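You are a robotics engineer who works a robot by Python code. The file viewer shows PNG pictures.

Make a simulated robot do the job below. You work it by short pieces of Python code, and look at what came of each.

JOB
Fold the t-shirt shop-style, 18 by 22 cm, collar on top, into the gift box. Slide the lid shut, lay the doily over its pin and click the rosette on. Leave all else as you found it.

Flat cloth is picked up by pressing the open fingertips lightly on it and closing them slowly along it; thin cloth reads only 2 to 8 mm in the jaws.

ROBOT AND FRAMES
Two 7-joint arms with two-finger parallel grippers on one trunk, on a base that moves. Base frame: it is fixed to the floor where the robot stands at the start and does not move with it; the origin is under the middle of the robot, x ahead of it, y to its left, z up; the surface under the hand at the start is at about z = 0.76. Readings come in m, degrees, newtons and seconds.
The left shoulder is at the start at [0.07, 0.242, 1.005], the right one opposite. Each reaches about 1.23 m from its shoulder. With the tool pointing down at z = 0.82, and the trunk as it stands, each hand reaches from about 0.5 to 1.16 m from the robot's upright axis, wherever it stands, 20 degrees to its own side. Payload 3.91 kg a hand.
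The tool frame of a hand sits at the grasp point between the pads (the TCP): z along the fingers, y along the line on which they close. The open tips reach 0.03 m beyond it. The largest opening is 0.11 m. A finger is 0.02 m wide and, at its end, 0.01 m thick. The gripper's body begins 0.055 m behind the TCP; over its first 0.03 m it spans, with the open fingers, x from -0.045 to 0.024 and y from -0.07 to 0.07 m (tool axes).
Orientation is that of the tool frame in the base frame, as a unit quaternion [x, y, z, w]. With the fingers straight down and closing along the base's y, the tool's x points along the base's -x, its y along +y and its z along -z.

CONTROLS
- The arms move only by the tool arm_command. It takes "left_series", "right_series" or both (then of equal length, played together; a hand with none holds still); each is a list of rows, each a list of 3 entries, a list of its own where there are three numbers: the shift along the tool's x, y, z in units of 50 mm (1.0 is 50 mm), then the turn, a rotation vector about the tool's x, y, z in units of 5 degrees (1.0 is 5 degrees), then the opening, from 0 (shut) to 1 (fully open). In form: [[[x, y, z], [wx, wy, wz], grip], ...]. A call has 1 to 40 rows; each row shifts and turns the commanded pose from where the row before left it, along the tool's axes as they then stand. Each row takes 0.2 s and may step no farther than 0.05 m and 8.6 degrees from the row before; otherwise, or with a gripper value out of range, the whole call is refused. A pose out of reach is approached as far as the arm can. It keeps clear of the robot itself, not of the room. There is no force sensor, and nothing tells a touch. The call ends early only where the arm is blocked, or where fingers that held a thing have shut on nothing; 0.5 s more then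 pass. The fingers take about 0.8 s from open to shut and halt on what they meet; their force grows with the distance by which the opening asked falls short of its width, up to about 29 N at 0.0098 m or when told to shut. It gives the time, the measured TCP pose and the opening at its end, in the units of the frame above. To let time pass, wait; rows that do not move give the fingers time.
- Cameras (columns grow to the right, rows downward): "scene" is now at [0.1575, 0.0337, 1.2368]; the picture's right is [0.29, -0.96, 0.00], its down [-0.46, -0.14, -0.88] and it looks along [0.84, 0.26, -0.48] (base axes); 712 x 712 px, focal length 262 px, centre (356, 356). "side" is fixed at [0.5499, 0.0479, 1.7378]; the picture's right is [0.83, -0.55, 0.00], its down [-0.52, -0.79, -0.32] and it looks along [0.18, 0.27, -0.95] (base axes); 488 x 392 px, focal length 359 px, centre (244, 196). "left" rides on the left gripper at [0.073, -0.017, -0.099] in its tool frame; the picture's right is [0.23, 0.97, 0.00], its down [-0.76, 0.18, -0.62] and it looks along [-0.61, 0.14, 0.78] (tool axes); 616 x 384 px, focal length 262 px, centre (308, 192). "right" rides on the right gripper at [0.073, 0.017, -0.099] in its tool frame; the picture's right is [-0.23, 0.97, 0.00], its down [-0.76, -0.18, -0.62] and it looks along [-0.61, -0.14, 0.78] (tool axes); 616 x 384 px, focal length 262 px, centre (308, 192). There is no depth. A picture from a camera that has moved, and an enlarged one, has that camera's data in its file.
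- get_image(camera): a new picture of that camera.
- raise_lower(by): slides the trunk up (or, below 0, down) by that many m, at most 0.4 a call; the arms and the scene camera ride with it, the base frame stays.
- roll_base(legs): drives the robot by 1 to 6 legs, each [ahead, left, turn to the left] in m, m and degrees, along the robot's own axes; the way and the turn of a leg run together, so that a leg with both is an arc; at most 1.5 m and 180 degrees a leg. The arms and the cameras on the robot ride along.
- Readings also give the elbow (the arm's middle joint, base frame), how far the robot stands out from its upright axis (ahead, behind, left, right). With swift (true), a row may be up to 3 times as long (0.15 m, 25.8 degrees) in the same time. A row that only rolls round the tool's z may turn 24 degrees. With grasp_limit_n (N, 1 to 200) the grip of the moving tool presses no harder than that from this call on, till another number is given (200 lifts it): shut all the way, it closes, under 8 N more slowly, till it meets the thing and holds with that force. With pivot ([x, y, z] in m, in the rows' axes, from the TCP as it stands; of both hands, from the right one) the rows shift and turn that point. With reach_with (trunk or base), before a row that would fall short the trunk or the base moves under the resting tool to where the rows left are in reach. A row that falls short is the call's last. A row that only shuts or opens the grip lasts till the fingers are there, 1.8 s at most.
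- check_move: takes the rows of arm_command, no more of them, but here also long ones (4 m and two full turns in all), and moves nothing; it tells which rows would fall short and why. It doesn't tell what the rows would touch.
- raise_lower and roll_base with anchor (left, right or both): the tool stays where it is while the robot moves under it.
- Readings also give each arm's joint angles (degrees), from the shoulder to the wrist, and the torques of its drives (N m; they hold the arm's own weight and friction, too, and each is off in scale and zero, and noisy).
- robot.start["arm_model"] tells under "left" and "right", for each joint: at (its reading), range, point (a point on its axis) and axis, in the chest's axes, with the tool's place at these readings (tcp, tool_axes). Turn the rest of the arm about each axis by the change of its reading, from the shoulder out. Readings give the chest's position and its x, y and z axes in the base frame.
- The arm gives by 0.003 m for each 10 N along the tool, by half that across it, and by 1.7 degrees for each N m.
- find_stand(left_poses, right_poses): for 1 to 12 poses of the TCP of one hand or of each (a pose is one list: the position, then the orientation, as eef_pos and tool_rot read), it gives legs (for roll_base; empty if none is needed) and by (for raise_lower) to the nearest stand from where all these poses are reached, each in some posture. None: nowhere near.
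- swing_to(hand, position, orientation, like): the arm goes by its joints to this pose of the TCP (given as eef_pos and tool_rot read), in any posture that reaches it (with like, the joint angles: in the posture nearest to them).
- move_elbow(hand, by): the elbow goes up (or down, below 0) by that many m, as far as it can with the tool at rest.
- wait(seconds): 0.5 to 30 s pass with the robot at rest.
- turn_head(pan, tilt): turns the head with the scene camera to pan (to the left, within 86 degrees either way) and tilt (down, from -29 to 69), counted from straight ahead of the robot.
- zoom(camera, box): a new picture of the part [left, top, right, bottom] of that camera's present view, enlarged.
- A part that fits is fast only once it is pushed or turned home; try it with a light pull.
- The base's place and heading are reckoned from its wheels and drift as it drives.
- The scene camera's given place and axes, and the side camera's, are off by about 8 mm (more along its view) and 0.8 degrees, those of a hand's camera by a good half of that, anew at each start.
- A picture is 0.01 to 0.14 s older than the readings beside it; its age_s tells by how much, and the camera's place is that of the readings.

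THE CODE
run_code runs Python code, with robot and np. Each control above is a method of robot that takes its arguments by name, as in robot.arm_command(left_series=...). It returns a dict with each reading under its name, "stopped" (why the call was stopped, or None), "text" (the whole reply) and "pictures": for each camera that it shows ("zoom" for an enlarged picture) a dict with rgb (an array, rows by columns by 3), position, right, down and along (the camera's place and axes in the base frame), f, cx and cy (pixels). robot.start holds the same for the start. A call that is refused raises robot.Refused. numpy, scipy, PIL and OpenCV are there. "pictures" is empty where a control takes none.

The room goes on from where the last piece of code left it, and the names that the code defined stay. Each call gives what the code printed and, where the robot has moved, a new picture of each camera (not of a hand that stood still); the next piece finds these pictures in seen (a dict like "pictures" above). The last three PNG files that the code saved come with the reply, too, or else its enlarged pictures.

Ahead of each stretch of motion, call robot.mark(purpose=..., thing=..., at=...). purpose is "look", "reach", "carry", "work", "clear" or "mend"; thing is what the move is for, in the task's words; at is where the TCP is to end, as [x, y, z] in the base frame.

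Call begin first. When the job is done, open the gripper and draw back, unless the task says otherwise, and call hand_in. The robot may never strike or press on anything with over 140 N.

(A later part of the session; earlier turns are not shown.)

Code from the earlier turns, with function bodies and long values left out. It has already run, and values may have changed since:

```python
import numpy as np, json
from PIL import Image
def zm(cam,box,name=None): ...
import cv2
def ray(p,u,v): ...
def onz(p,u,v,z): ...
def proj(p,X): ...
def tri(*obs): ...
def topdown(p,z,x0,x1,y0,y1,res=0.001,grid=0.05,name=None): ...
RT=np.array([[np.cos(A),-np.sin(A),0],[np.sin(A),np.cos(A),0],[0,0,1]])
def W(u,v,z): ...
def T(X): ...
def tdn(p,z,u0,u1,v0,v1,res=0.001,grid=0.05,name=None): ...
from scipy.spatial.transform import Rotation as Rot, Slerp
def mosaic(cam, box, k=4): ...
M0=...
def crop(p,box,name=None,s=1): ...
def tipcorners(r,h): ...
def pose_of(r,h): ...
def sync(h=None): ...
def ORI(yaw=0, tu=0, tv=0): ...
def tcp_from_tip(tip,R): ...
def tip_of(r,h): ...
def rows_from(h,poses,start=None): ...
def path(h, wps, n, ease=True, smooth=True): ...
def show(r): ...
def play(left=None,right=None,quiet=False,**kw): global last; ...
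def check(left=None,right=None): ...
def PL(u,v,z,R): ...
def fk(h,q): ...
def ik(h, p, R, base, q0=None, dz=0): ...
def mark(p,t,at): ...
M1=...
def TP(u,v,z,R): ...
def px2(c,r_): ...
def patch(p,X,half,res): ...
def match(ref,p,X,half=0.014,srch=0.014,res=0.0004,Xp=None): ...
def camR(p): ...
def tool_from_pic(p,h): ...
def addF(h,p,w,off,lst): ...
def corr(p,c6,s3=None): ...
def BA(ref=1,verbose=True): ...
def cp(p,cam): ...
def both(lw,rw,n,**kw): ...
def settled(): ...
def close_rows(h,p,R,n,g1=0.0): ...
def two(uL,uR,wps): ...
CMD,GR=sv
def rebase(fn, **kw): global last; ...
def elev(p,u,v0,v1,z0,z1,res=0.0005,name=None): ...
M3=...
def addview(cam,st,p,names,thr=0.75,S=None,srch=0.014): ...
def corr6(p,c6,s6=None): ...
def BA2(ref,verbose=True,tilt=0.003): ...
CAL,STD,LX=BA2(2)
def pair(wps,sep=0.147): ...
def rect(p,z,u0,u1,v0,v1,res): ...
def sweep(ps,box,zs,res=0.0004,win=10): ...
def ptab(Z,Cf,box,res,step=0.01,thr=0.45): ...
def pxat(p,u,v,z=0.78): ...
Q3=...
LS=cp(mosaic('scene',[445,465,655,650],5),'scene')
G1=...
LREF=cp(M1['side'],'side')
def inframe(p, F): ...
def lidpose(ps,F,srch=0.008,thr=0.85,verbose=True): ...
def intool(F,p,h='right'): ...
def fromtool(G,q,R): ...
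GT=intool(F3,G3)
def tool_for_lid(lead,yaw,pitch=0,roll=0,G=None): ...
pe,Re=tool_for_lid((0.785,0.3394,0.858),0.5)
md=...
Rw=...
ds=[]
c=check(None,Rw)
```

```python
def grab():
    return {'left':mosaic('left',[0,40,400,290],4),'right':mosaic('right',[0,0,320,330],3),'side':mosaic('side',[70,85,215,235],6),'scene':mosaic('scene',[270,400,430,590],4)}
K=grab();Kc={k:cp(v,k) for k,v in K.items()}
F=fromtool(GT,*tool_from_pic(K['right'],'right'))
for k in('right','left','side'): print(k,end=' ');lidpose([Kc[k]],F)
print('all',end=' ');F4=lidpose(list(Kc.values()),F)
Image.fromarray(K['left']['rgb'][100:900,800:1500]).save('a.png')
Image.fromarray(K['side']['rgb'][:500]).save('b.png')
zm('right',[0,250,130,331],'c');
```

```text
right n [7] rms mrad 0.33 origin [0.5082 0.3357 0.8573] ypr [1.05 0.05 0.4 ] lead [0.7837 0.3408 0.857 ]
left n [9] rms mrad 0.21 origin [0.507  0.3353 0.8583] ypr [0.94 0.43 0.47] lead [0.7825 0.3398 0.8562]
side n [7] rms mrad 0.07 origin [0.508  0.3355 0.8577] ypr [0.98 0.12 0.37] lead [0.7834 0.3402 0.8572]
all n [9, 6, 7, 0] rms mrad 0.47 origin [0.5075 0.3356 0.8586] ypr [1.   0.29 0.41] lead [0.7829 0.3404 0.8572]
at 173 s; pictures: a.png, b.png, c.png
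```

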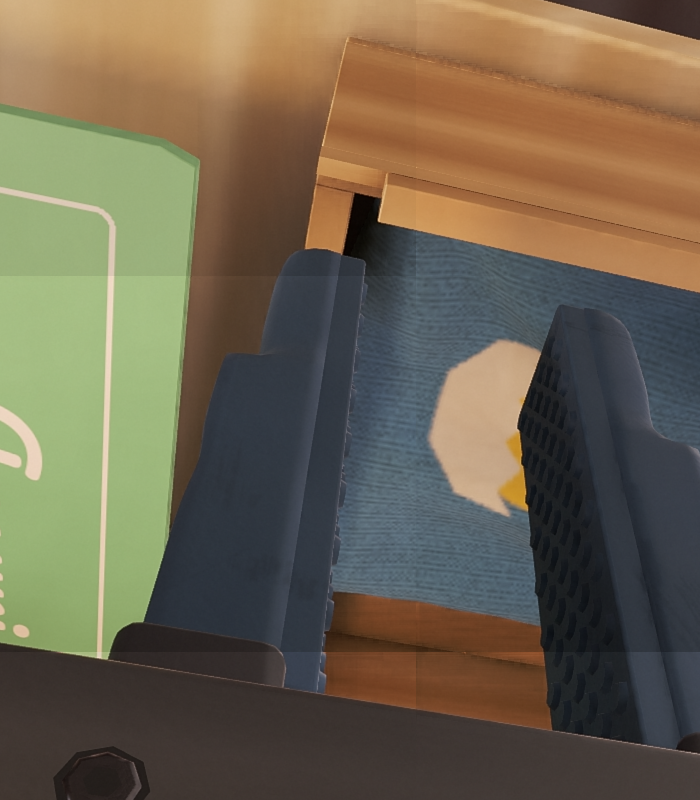

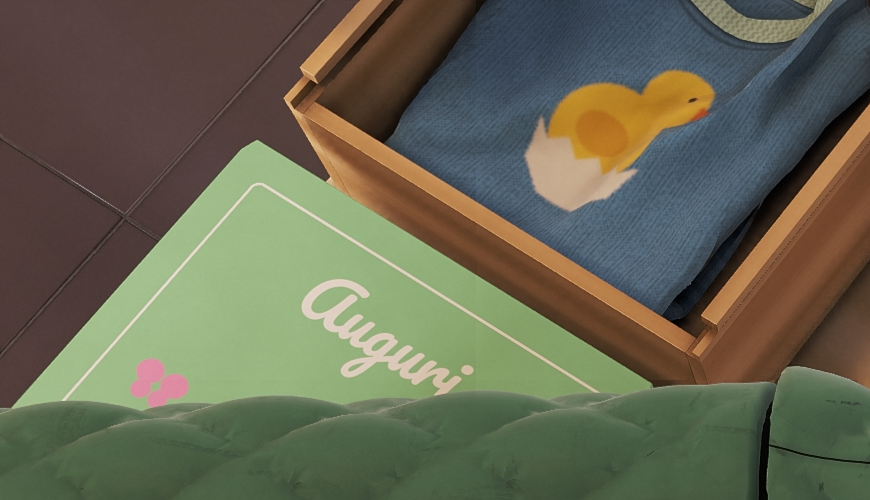

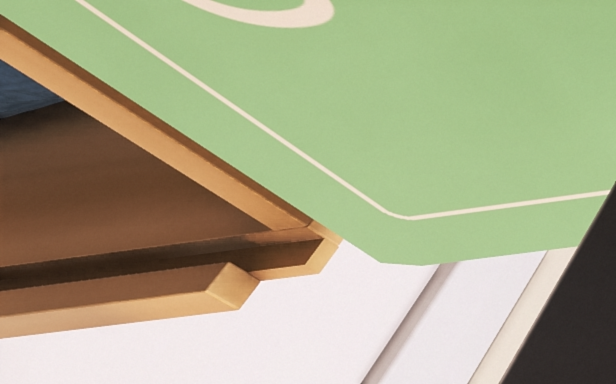

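```python
zr=cp(zm('right',[0,250,130,331]),'right');kl=Kc['left'];ks=Kc['side']
def l_(u,v): return (kl,u+800,v+100)
for n,o in {'rail L in top':[l_(379,221),(zr,207,291),(ks,314,77)],'rail L out top':[l_(386,174),(zr,241,309),(ks,300,67)],'lip L out top':[l_(319,156),(zr,319,273),(ks,284,97)],
 'lip L in top':[l_(318,173),(zr,305,263)],'near wall top L':[(zr,311,221),(ks,305,114)],'rail L in bottom':[(zr,230,262),(ks,317,84)]}.items():
    X,e=tri(*o);print(n,T(X),round(e,4))
def onu(p,u_,v_,u):
    o,d=ray(p,u_,v_);o=T(o);d=T(d);return o+d*(u-o[0])/d[0]
print('ledge/lip corner',onu(zr,323,239,0.8065),'lip in top',onu(zr,305,263,0.8065),'lip out top',onu(zr,319,273,0.8065),'wall',onu(zr,311,221,0.8065))
print('rail',[onu(zr,*q,0.8205) for q in[(207,291),(230,262),(241,309),(259,282)]])
for n,q,z in[('rail R in top',(701,316),0.8605),('rail R out top',(716,325),0.8605),('rail L in top',(314,77),0.8605),('rail L out top',(300,67),0.8605),('wall top R',(687,352),0.8468),('wall top L',(305,114),0.8468)]: print(n,T(onz(ks,*q,z)))
BS2=cp(mosaic('side',[105,22,260,170],6),'side')
Image.fromarray(np.hstack([tdn(BS2,0.8605,0.76,1.11,0.20,0.48,res=0.0004,grid=0.02),tdn(cp(mosaic('left',[200,40,570,290],3),'left'),0.8605,0.76,1.11,0.20,0.48,res=0.0004,grid=0.02)])).save('a.png')
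```

```text
rail L in top [0.8203 0.4536 0.8604] 0.0004
rail L out top [0.8205 0.4633 0.8597] 0.0013
lip L out top [0.8053 0.4623 0.854 ] 0.0009
lip L in top [0.8051 0.4582 0.8536] 0.0
near wall top L [0.8074 0.4544 0.8453] 0.0003
rail L in bottom [0.8206 0.4541 0.8538] 0.0
ledge/lip corner [0.8065 0.4591 0.8474] lip in top [0.8065 0.4591 0.853 ] lip out top [0.8065 0.4633 0.8532] wall [0.8065 0.4541 0.8458]
rail [array([0.8205, 0.4541, 0.8603]), array([0.8205, 0.454 , 0.8539]), array([0.8205, 0.4629, 0.8601]), array([0.8205, 0.4623, 0.8543])]
rail R in top [0.8226 0.2251 0.8605]
rail R out top [0.8228 0.2167 0.8605]
rail L in top [0.8205 0.4532 0.8605]
rail L out top [0.821  0.4623 0.8605]
wall top R [0.8088 0.2254 0.8468]
wall top L [0.807  0.453  0.8468]
at 173 s; pictures: a.png
```

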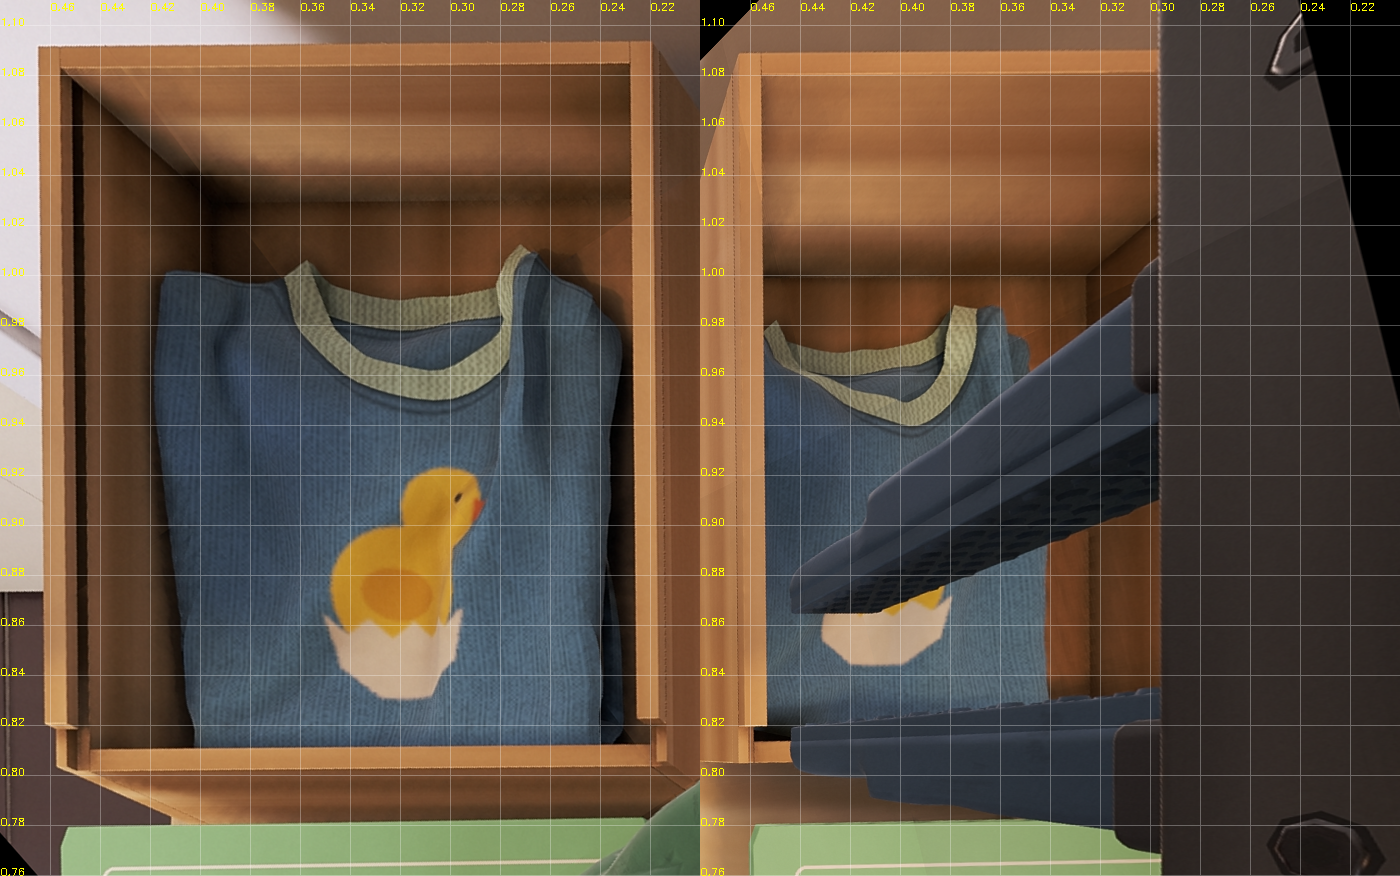

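```python
def vline(u): return 0.3393+(u-0.82)*np.tan(np.radians(0.55))
def lidF(ul,z,pitch=0,dv=0):
    Rl=RT@Rot.from_euler('ZYX',[0.55,pitch,0],degrees=True).as_matrix();return (W(ul,vline(ul)+dv,z)-Rl@[0.2755,0,0],Rl)
def cmd_for(Ft,Fm):
    D=Ft[1]@Fm[1].T;p,R=CMD['right'];return Ft[0]+D@(p-Fm[0]),Rot.from_matrix(D)*R
def measure(F0=None):
    K={'left':mosaic('left',[100,40,400,290],3),'right':mosaic('right',[0,0,320,330],2),'side':mosaic('side',[70,30,250,200],4)}
    F0=F0 or fromtool(GT,*tool_from_pic(K['right'],'right'))
    return lidpose([cp(v,k) for k,v in K.items()],F0),K
p,R=cmd_for(lidF(0.801,0.8532),F4)
mark('work','lid',p)
r=play(None,path('right',[(p,R,0)],4))
F5,K=measure()
zm('right',[0,250,130,331],'a');zm('side',[105,85,205,165],'b');
```

```text
left tip(u,v,z) [0.8288 0.4795 0.9517] w 0.0251 err mm [-1.2 -0.5  1.7] deg 0.01 tq [24.93, -10.02, 16.78, -5.37, -0.09, 0.07, -0.12]
right tip(u,v,z) [0.5311 0.335  0.8528] w 0.0116 err mm [-1.9 -2.  -1.1] deg 0.43 tq [48.72, -5.58, 20.41, 7.98, -0.12, 0.95, -0.24]
t 175.2 stopped None
n [7, 6, 6] rms mrad 0.48 origin [0.5259 0.3352 0.8524] ypr [ 0.49  0.34 -0.18] lead [0.8014 0.3375 0.8507]
at 175 s; pictures: scene, right, side, a.png, b.png
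```

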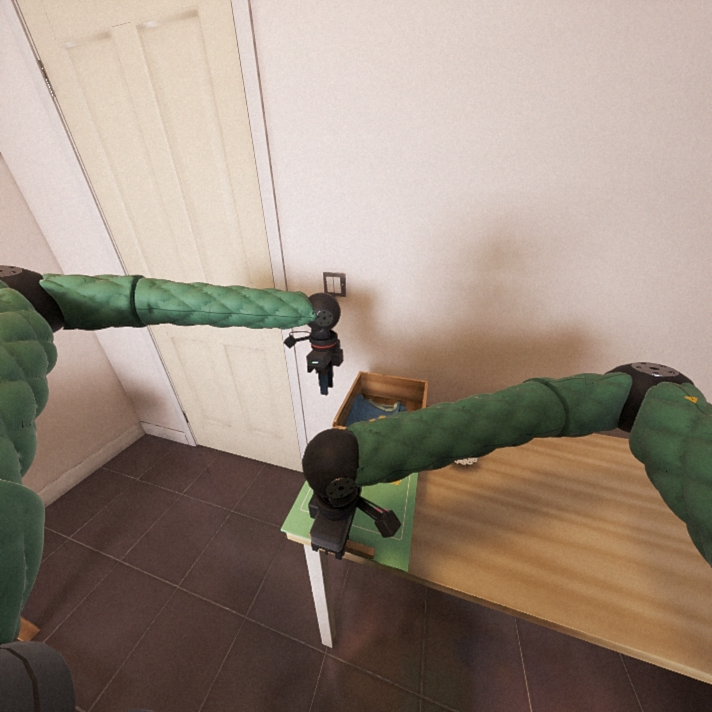

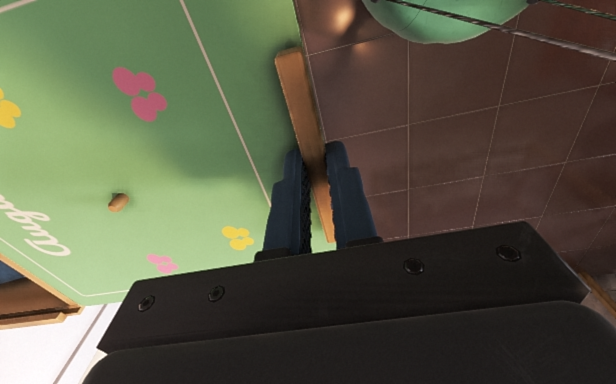

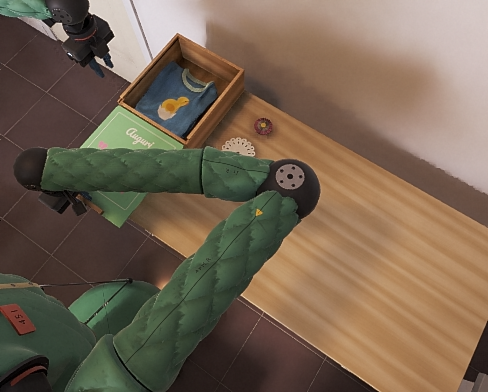

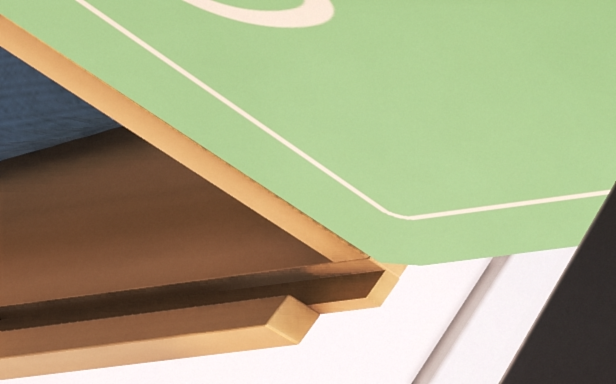

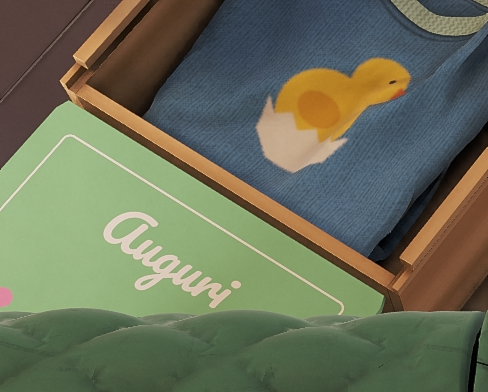

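```python
p1,R1_=cmd_for(lidF(0.8025,0.8545),F5);p2,R2_=cmd_for(lidF(0.814,0.8542),F5)
r=play(None,[(p1,R1_,0),(p1+(p2-p1)*0.2,R1_,0),(p1+(p2-p1)*0.6,R1_,0),(p2,R2_,0)])
F6,K=measure()
zm('right',[0,250,130,331],'a');zm('side',[105,85,205,165],'b');zm('left',[245,75,325,125],'c');
```

```text
left tip(u,v,z) [0.8289 0.4796 0.9516] w 0.0251 err mm [-1.1 -0.4  1.6] deg 0.01 tq [25.6, -8.83, 16.67, -4.9, -0.11, 0.13, -0.08]
right tip(u,v,z) [0.5433 0.3363 0.8554] w 0.0116 err mm [-2.3 -2.1 -0.4] deg 0.35 tq [49.42, -3.72, 18.79, 7.58, -0.48, 0.64, -0.3]
t 176.5 stopped None
n [5, 6, 7] rms mrad 0.49 origin [0.5383 0.3365 0.8548] ypr [ 0.52 -0.09  0.01] lead [0.8138 0.339  0.8552]
at 176 s; pictures: scene, right, side, a.png, b.png, c.png
```

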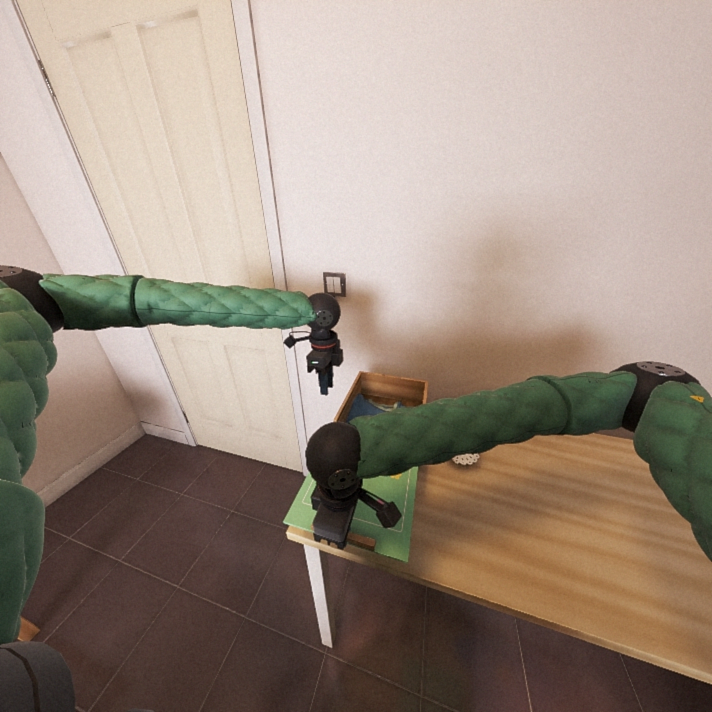

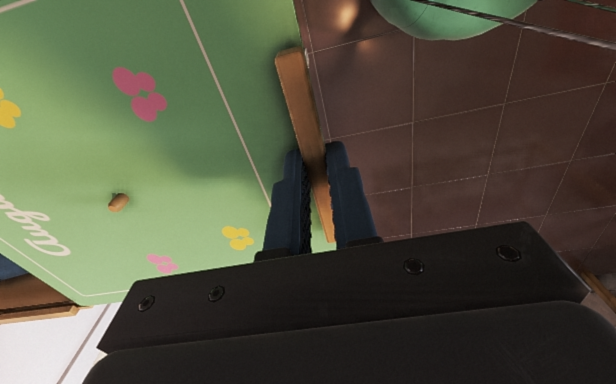

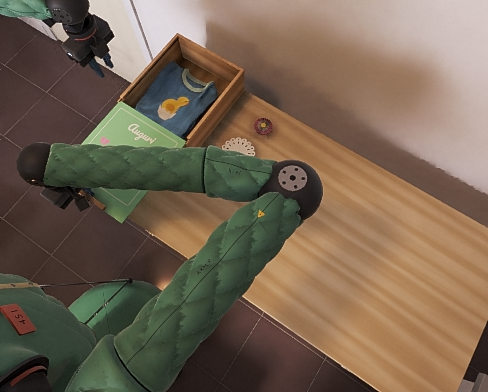

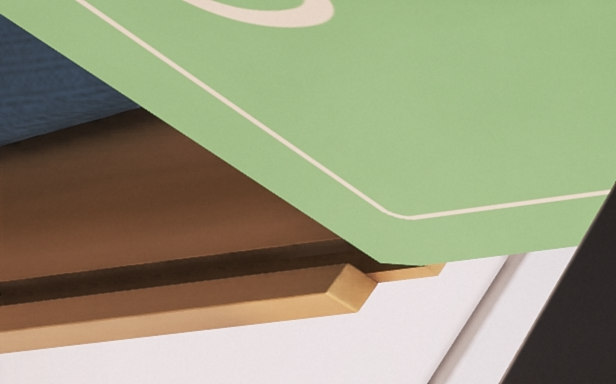

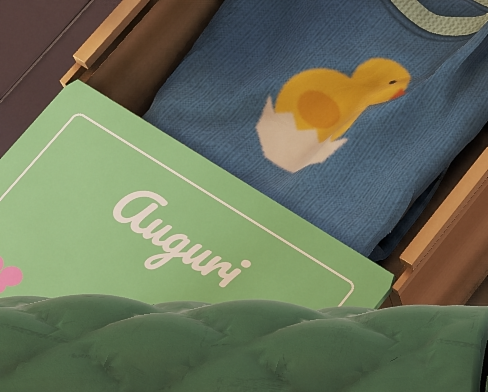

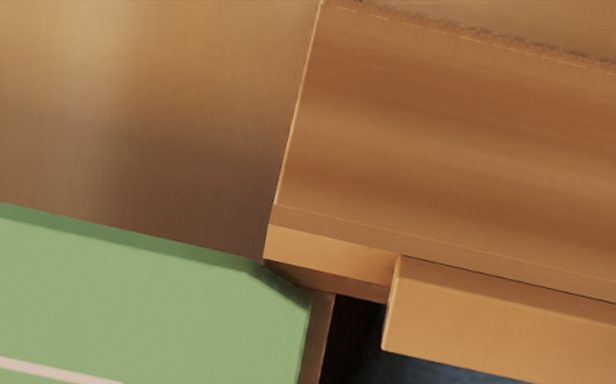

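```python
p1,R1_=cmd_for(lidF(0.8155,0.8505,pitch=0.4),F6);p2,R2_=cmd_for(lidF(0.84,0.8505,pitch=0.4),F6)
r=play(None,[(p1,R1_,0),(p1+(p2-p1)*0.05,R1_,0)],quiet=True)
F7,K=measure()
if T(F7[0]+F7[1]@[0.2755,0,0])[2]<0.8533:
    r=play(None,path('right',[(p2,R2_,0)],5));F7,K=measure()
zm('right',[0,250,130,331],'a');zm('side',[105,75,205,155],'b');zm('left',[245,75,325,125],'c');
```

```text
n [5, 6, 8] rms mrad 0.51 origin [0.541  0.3364 0.8523] ypr [ 0.6  -0.13  0.03] lead [0.8164 0.3392 0.8529]
left tip(u,v,z) [0.8289 0.4796 0.9516] w 0.0251 err mm [-1.1 -0.4  1.6] deg 0.01 tq [25.22, -9.09, 16.73, -5.08, -0.05, 0.06, -0.1]
right tip(u,v,z) [0.5701 0.3365 0.8533] w 0.0116 err mm [-1.8 -2.2 -0. ] deg 0.48 tq [48.04, -3.99, 20.91, 8.0, -0.31, 0.58, -0.38]
t 178.6 stopped None
n [1, 6, 5] rms mrad 0.47 origin [0.5653 0.3366 0.8521] ypr [ 0.66 -0.18  0.11] lead [0.8407 0.3398 0.853 ]
at 179 s; pictures: scene, right, side, a.png, b.png, c.png
```

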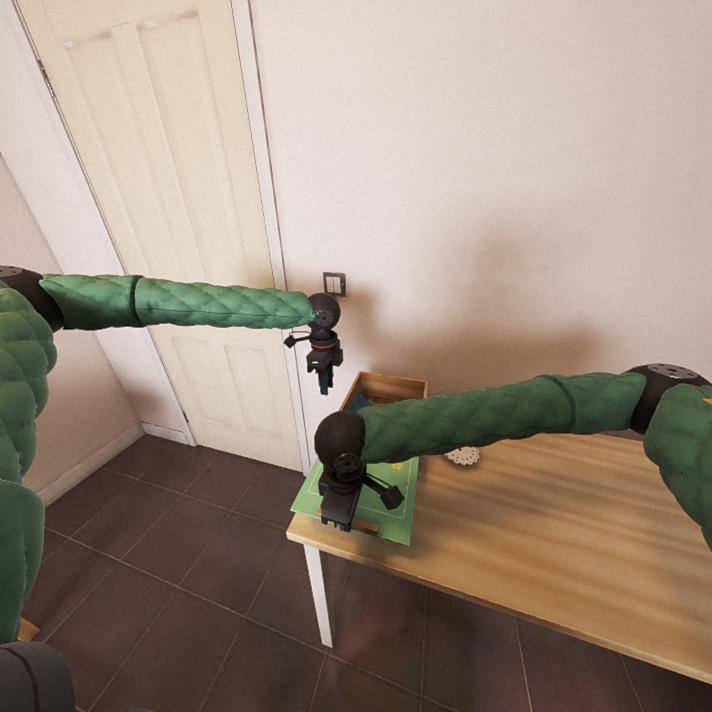

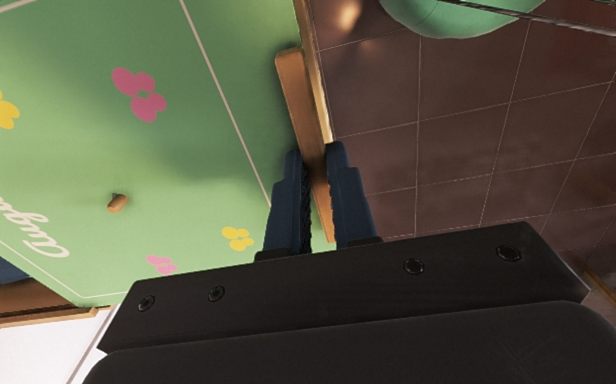

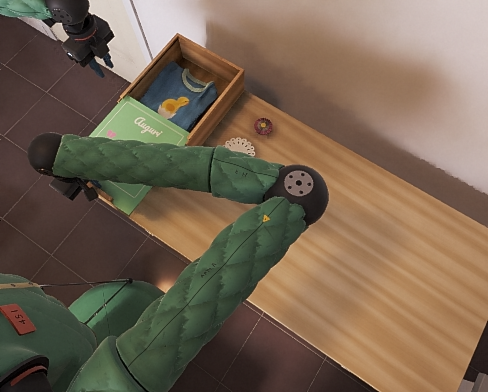

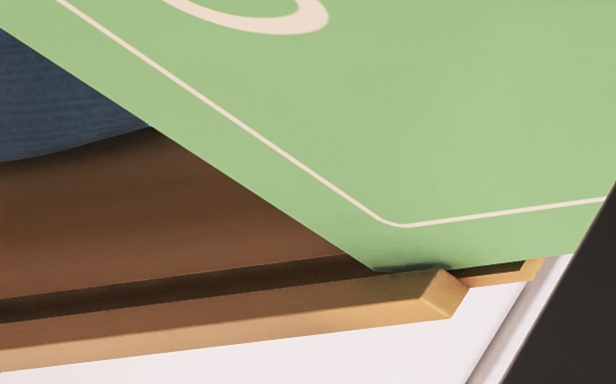

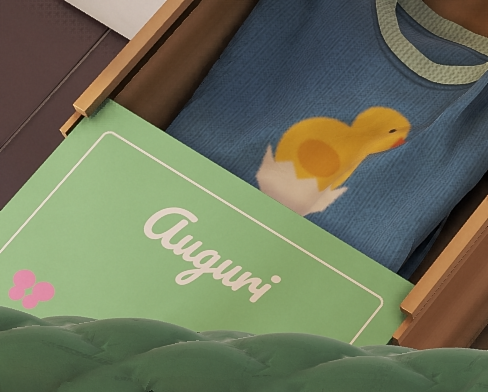

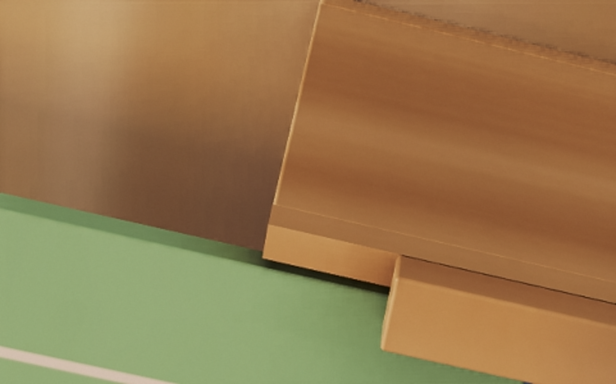

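```python
dirb=W(np.cos(np.radians(0.55)),np.sin(np.radians(0.55)),0)
p0,R0=CMD['right']
Rw=path('right',[(p0+dirb*0.11+[0,0,0.0003],R0,0)],8)
c=check(None,Rw+[(p0+dirb*0.243,R0,0)])
mark('work','lid',p0+dirb*0.242)
BREF=zm('side',[160,25,260,105])
r=play(None,Rw);F8,K=measure()
def boxshift():
    b=zm('side',[160,25,260,105]);a=BREF['rgb'].astype(np.float32).sum(2);b=b['rgb'].astype(np.float32).sum(2)
    out=[]
    for (x,y) in((88,45),(408,220)):
        s=cv2.matchTemplate(b[y-40:y+40,x-45:x+45],a[y-20:y+2,x-25:x+25],cv2.TM_CCOEFF_NORMED);j,i=np.unravel_index(s.argmax(),s.shape);out.append((i-20,j-20,round(float(s.max()),2)))
    print('box corner shifts (px of 0.6 mm)',out)
boxshift();Image.fromarray(BREF['rgb']).save('a.png')
```

```text
right_series max step 2.6600067669086847 0.0
every row is in reach
left tip(u,v,z) [0.8289 0.4796 0.9516] w 0.0251 err mm [-1.1 -0.4  1.6] deg 0.01 tq [25.29, -8.79, 16.9, -5.12, -0.11, 0.05, -0.09]
right tip(u,v,z) [0.6794 0.3384 0.8534] w 0.0116 err mm [-2.5 -1.4 -0.2] deg 0.33 tq [54.05, -4.71, 21.76, 6.81, -0.61, 0.66, -0.33]
t 180.7 stopped None
n [2, 5, 5] rms mrad 0.44 origin [0.6745 0.3386 0.8528] ypr [ 0.52 -0.08  0.23] lead [0.9499 0.3411 0.8532]
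box corner shifts (px of 0.6 mm) [(np.int64(0), np.int64(0), 1.0), (np.int64(0), np.int64(0), 0.99)]
at 181 s; pictures: scene, right, side, a.png
```

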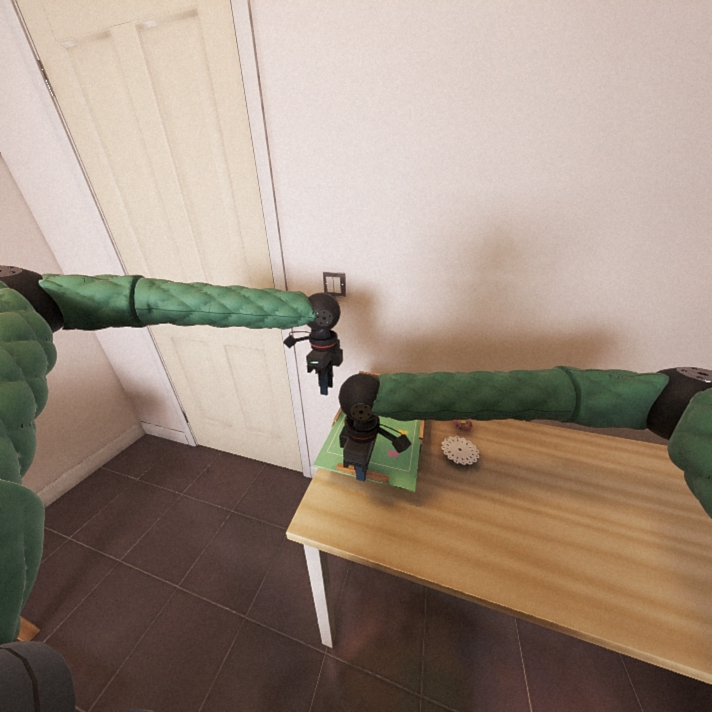

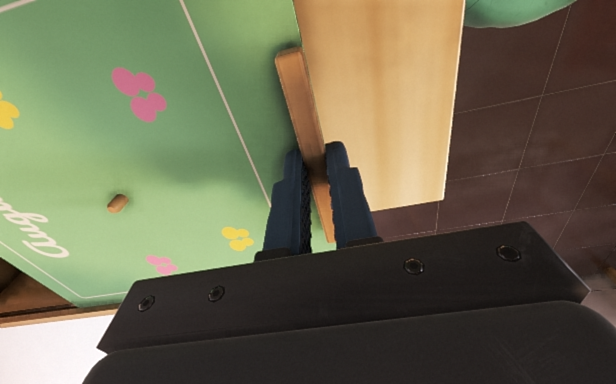

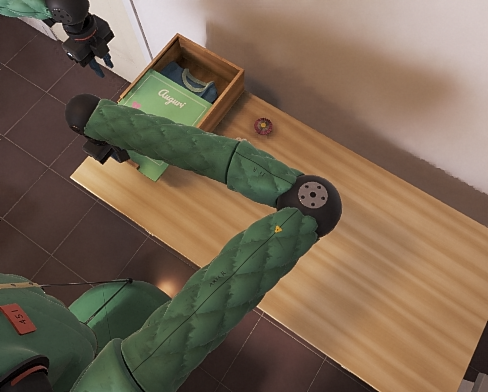

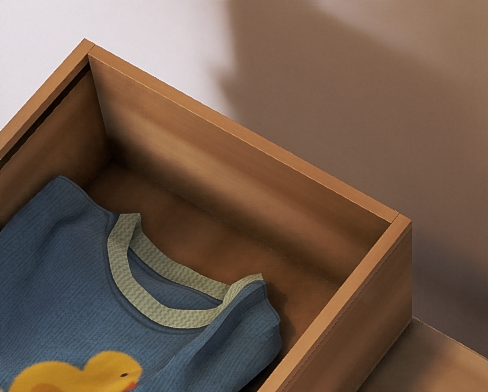

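```python
p0,R0=CMD['right']
r=play(None,path('right',[(p0+dirb*0.1285+W(0,-0.0006,-0.0003),R0,0)],10));F8,K=measure();boxshift()
zm('side',[160,25,260,105],'a');zm('left',[440,110,580,260],'b');zm('left',[245,75,325,125],'c');
```

```text
left tip(u,v,z) [0.8289 0.4796 0.9516] w 0.0251 err mm [-1.1 -0.4  1.6] deg 0.01 tq [25.03, -8.92, 16.58, -5.05, -0.08, 0.08, -0.08]
right tip(u,v,z) [0.8079 0.3393 0.8538] w 0.0116 err mm [-2.4 -1.1  0.5] deg 0.51 tq [57.63, -3.33, 22.95, 4.79, -0.42, 1.31, -0.18]
t 183.0 stopped None
n [0, 7, 5] rms mrad 0.42 origin [0.8033 0.3397 0.852 ] ypr [ 0.53 -0.13  0.07] lead [1.0788 0.3423 0.8526]
box corner shifts (px of 0.6 mm) [(np.int64(0), np.int64(0), 1.0), (np.int64(0), np.int64(0), 0.97)]
at 183 s; pictures: scene, right, side, a.png, b.png, c.png
```

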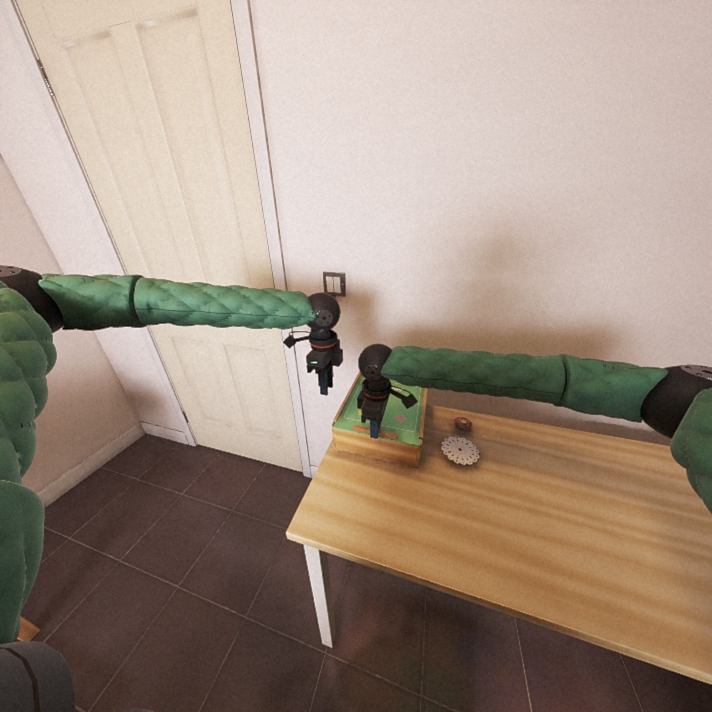

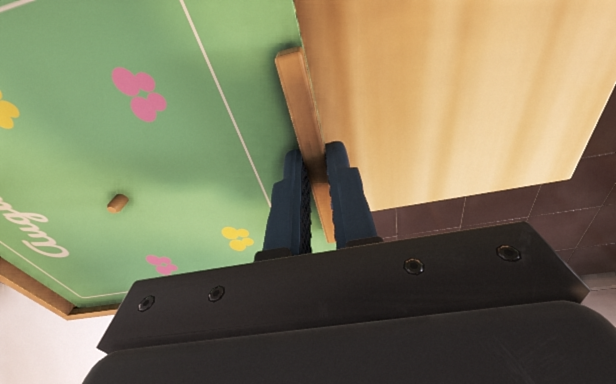

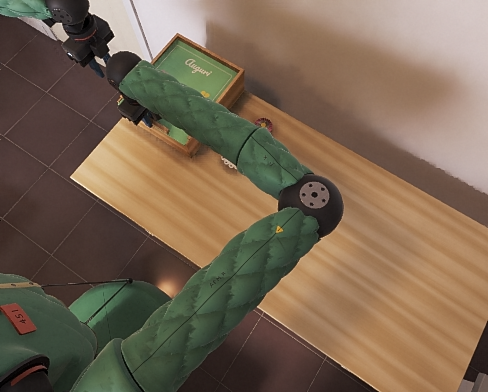

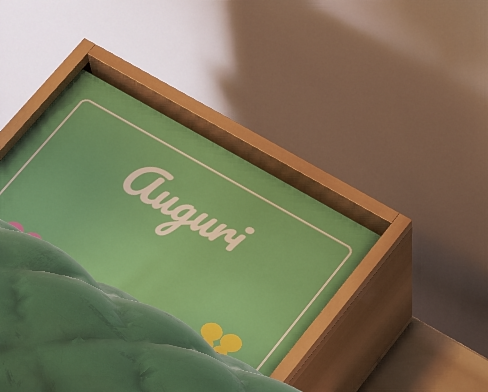

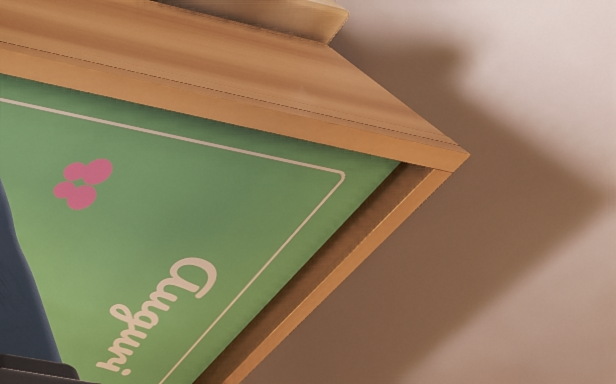

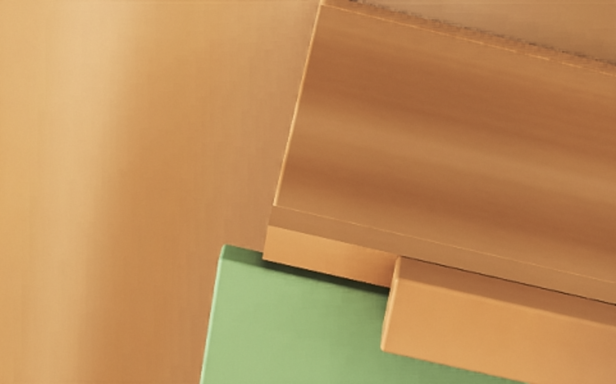

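```python
p0,R0=CMD['right']
r=play(None,path('right',[(p0+dirb*0.0054,R0,0)],3));F9,K=measure();boxshift()
zm('side',[160,25,260,105],'a');zm('left',[440,110,580,260],'b');zm('left',[245,75,325,125],'c');
```

```text
left tip(u,v,z) [0.8289 0.4796 0.9517] w 0.0251 err mm [-1.1 -0.4  1.7] deg 0.01 tq [25.15, -9.67, 16.91, -4.91, -0.12, 0.11, -0.09]
right tip(u,v,z) [0.8132 0.3397 0.8538] w 0.0116 err mm [-2.7 -0.8  0.5] deg 0.33 tq [56.82, -3.44, 21.92, 5.46, -0.29, 0.9, -0.3]
t 183.9 stopped None
n [0, 6, 5] rms mrad 0.35 origin [0.8085 0.3401 0.852 ] ypr [ 0.58 -0.11  0.12] lead [1.084  0.3429 0.8525]
box corner shifts (px of 0.6 mm) [(np.int64(0), np.int64(0), 1.0), (np.int64(0), np.int64(0), 0.96)]
at 184 s; pictures: scene, right, side, a.png, b.png, c.png
```

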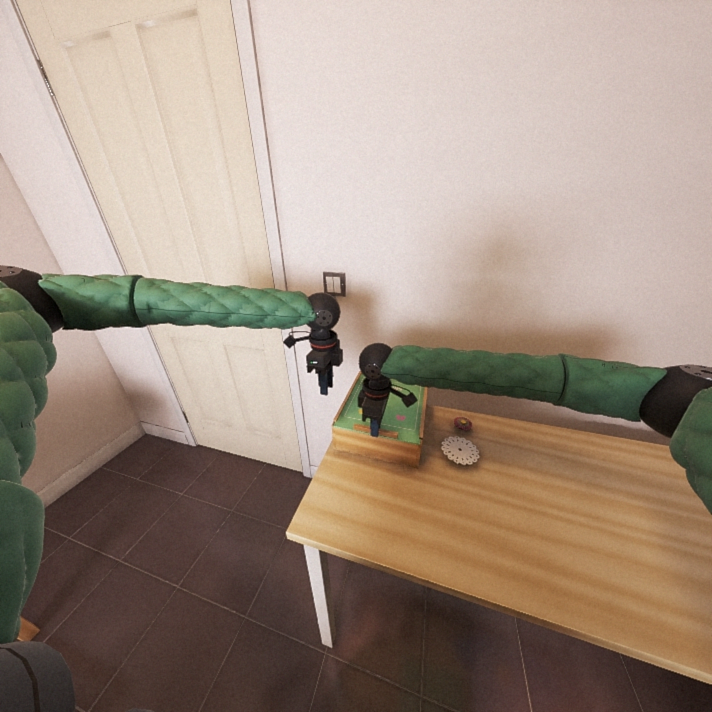

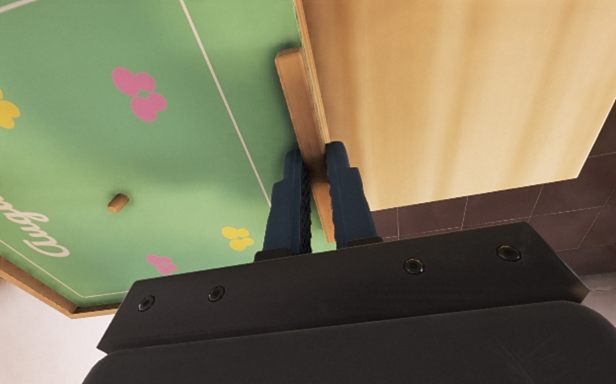

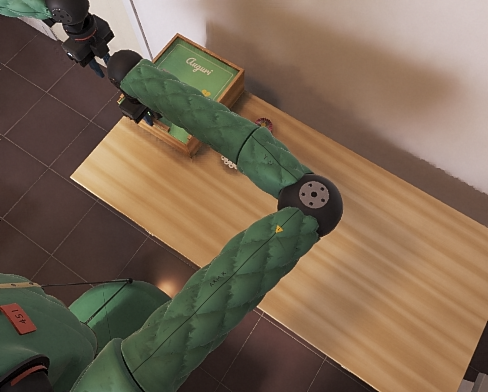

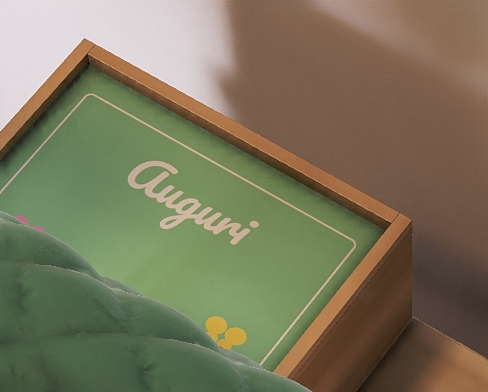

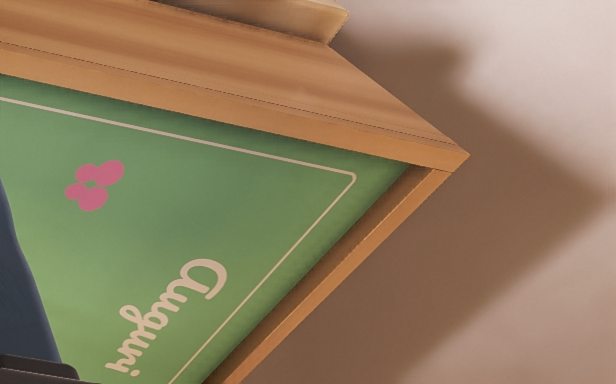

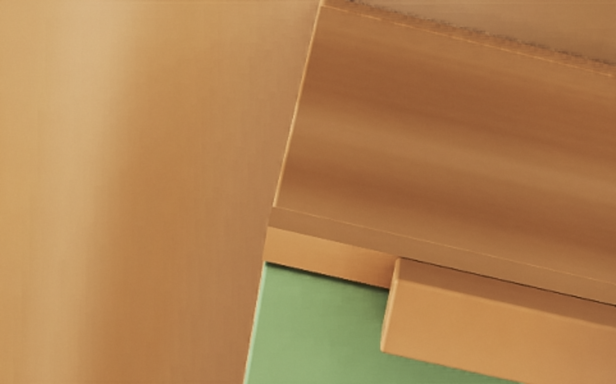

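```python
p0,R0=CMD['right']
r=play(None,[(p0+dirb*0.0012,R0,0)]);F10,K=measure();boxshift()
zm('left',[245,75,325,125],'c');
tdn(cp(zm('side',[160,25,260,105]),'side'),0.8525,1.02,1.11,0.21,0.47,res=0.0003,grid=0.01,name='a');
```

```text
left tip(u,v,z) [0.8288 0.4795 0.9517] w 0.0251 err mm [-1.2 -0.5  1.7] deg 0.01 tq [25.29, -9.29, 16.52, -5.46, -0.11, 0.09, -0.16]
right tip(u,v,z) [0.814  0.3393 0.8538] w 0.0116 err mm [-3.  -1.2  0.5] deg 0.33 tq [57.66, -3.45, 22.28, 5.91, -0.76, 1.1, -0.15]
t 184.3 stopped None
n [0, 6, 5] rms mrad 0.35 origin [0.8093 0.3396 0.8521] ypr [ 0.59 -0.1   0.12] lead [1.0848 0.3425 0.8525]
box corner shifts (px of 0.6 mm) [(np.int64(0), np.int64(0), 1.0), (np.int64(0), np.int64(0), 0.96)]
at 184 s; pictures: scene, side, c.png, a.png
```

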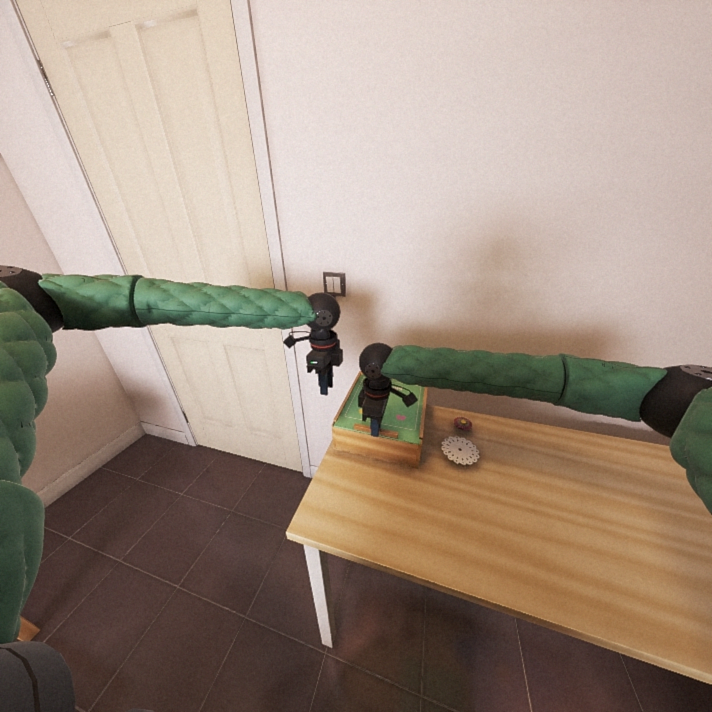

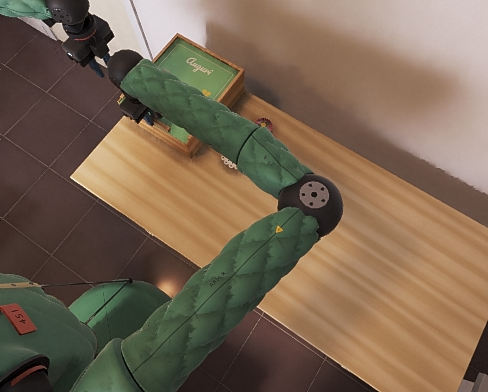

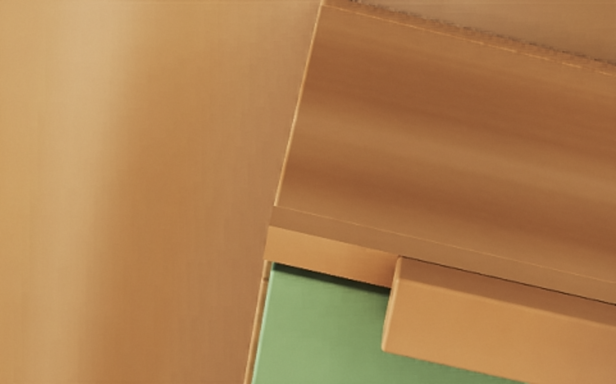

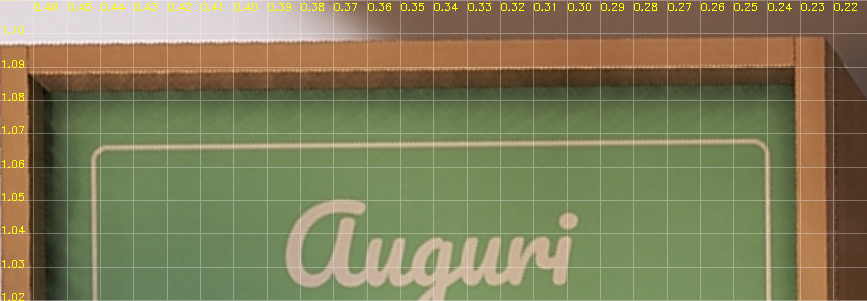

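```python
p0,R0=CMD['right']
l0=corr6(M0['left'],CAL['left'],STD[0]);l1=corr6(M1['left'],CAL['left'],STD[1]);s1=corr6(M1['scene'],CAL['scene'],STD[1]);s3=cp(M3['scene'],'scene')
Image.fromarray(np.hstack([tdn(p,0.7755,0.83,0.955,0.045,0.17,res=0.00025,grid=0.01) for p in(l1,s3,Q3['right'] if False else l0)])).save('a.png')
Image.fromarray(np.hstack([tdn(p,0.775,0.975,1.06,0.06,0.145,res=0.0002,grid=0.01) for p in(l1,s3,s1)])).save('b.png')
zm('scene',[435,410,485,470],'c');
```

```text
at 184 s; pictures: a.png, b.png, c.png
```

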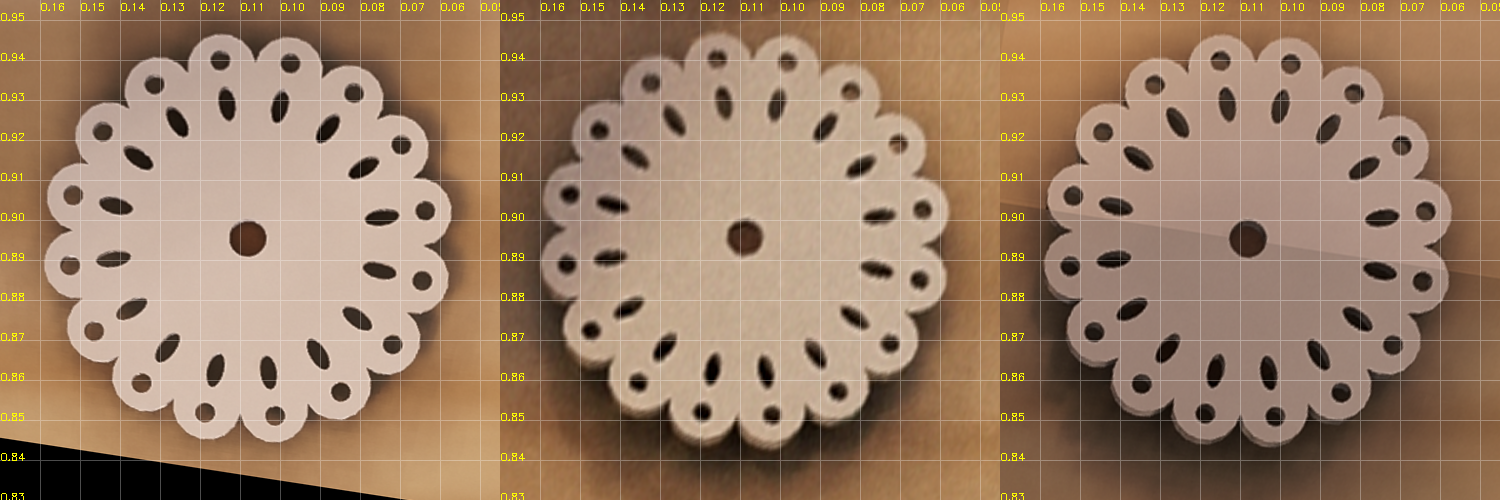

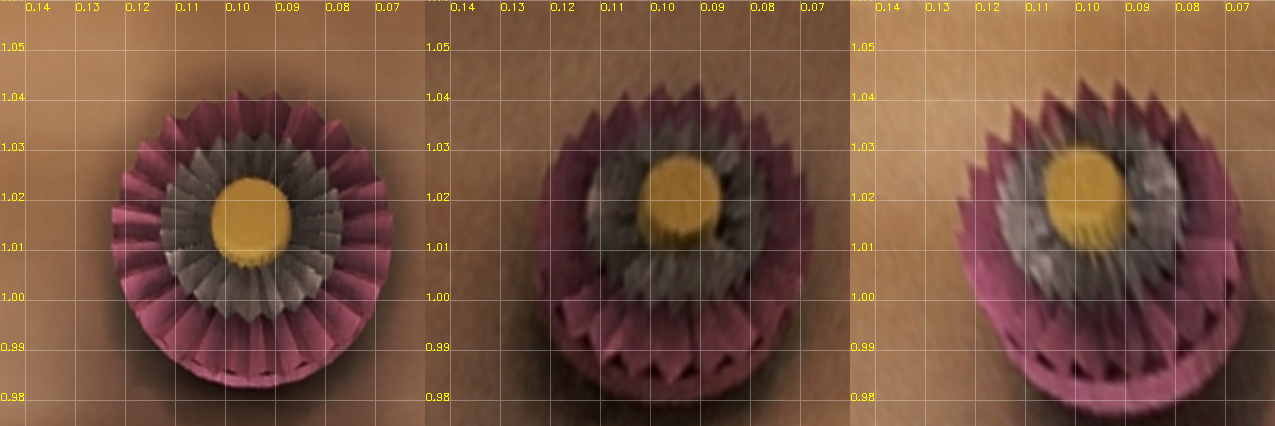

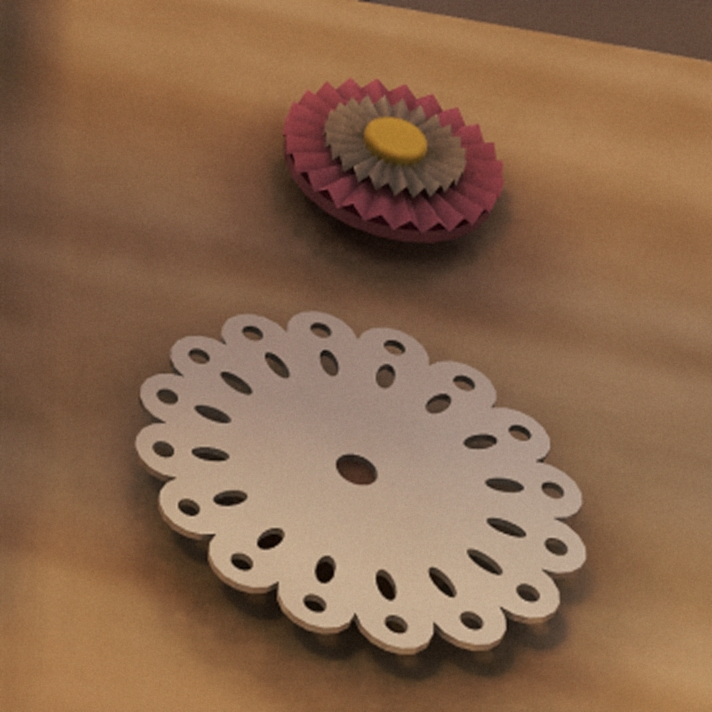

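```python
PR=zm('right',[85,183,149,223],'a');PD=zm('side',[165,70,215,110]);PLf=zm('left',[340,140,440,202],'b')
c=proj(cp(G1,'right'),W(0.6975,-0.023,0.77));PG=crop(G1,[c[0]-60,c[1]-50,c[0]+60,c[1]+50],None,4) if c[0]>60 else None
print(c)
c=proj(LS,W(0.6975,-0.023,0.77));PS=crop(LS,[c[0]-45,c[1]-45,c[0]+45,c[1]+45],None,4)
c=proj(LREF,W(0.6975,-0.023,0.77));PT=crop(LREF,[c[0]-22,c[1]-22,c[0]+23,c[1]+23],None,8)
Image.fromarray(np.hstack([PS['rgb'],PT['rgb']]+([PG['rgb'][:360]] if PG else []))).save('c.png')
```

```text
[112.7227 541.1808]
at 184 s; pictures: a.png, b.png, c.png
```

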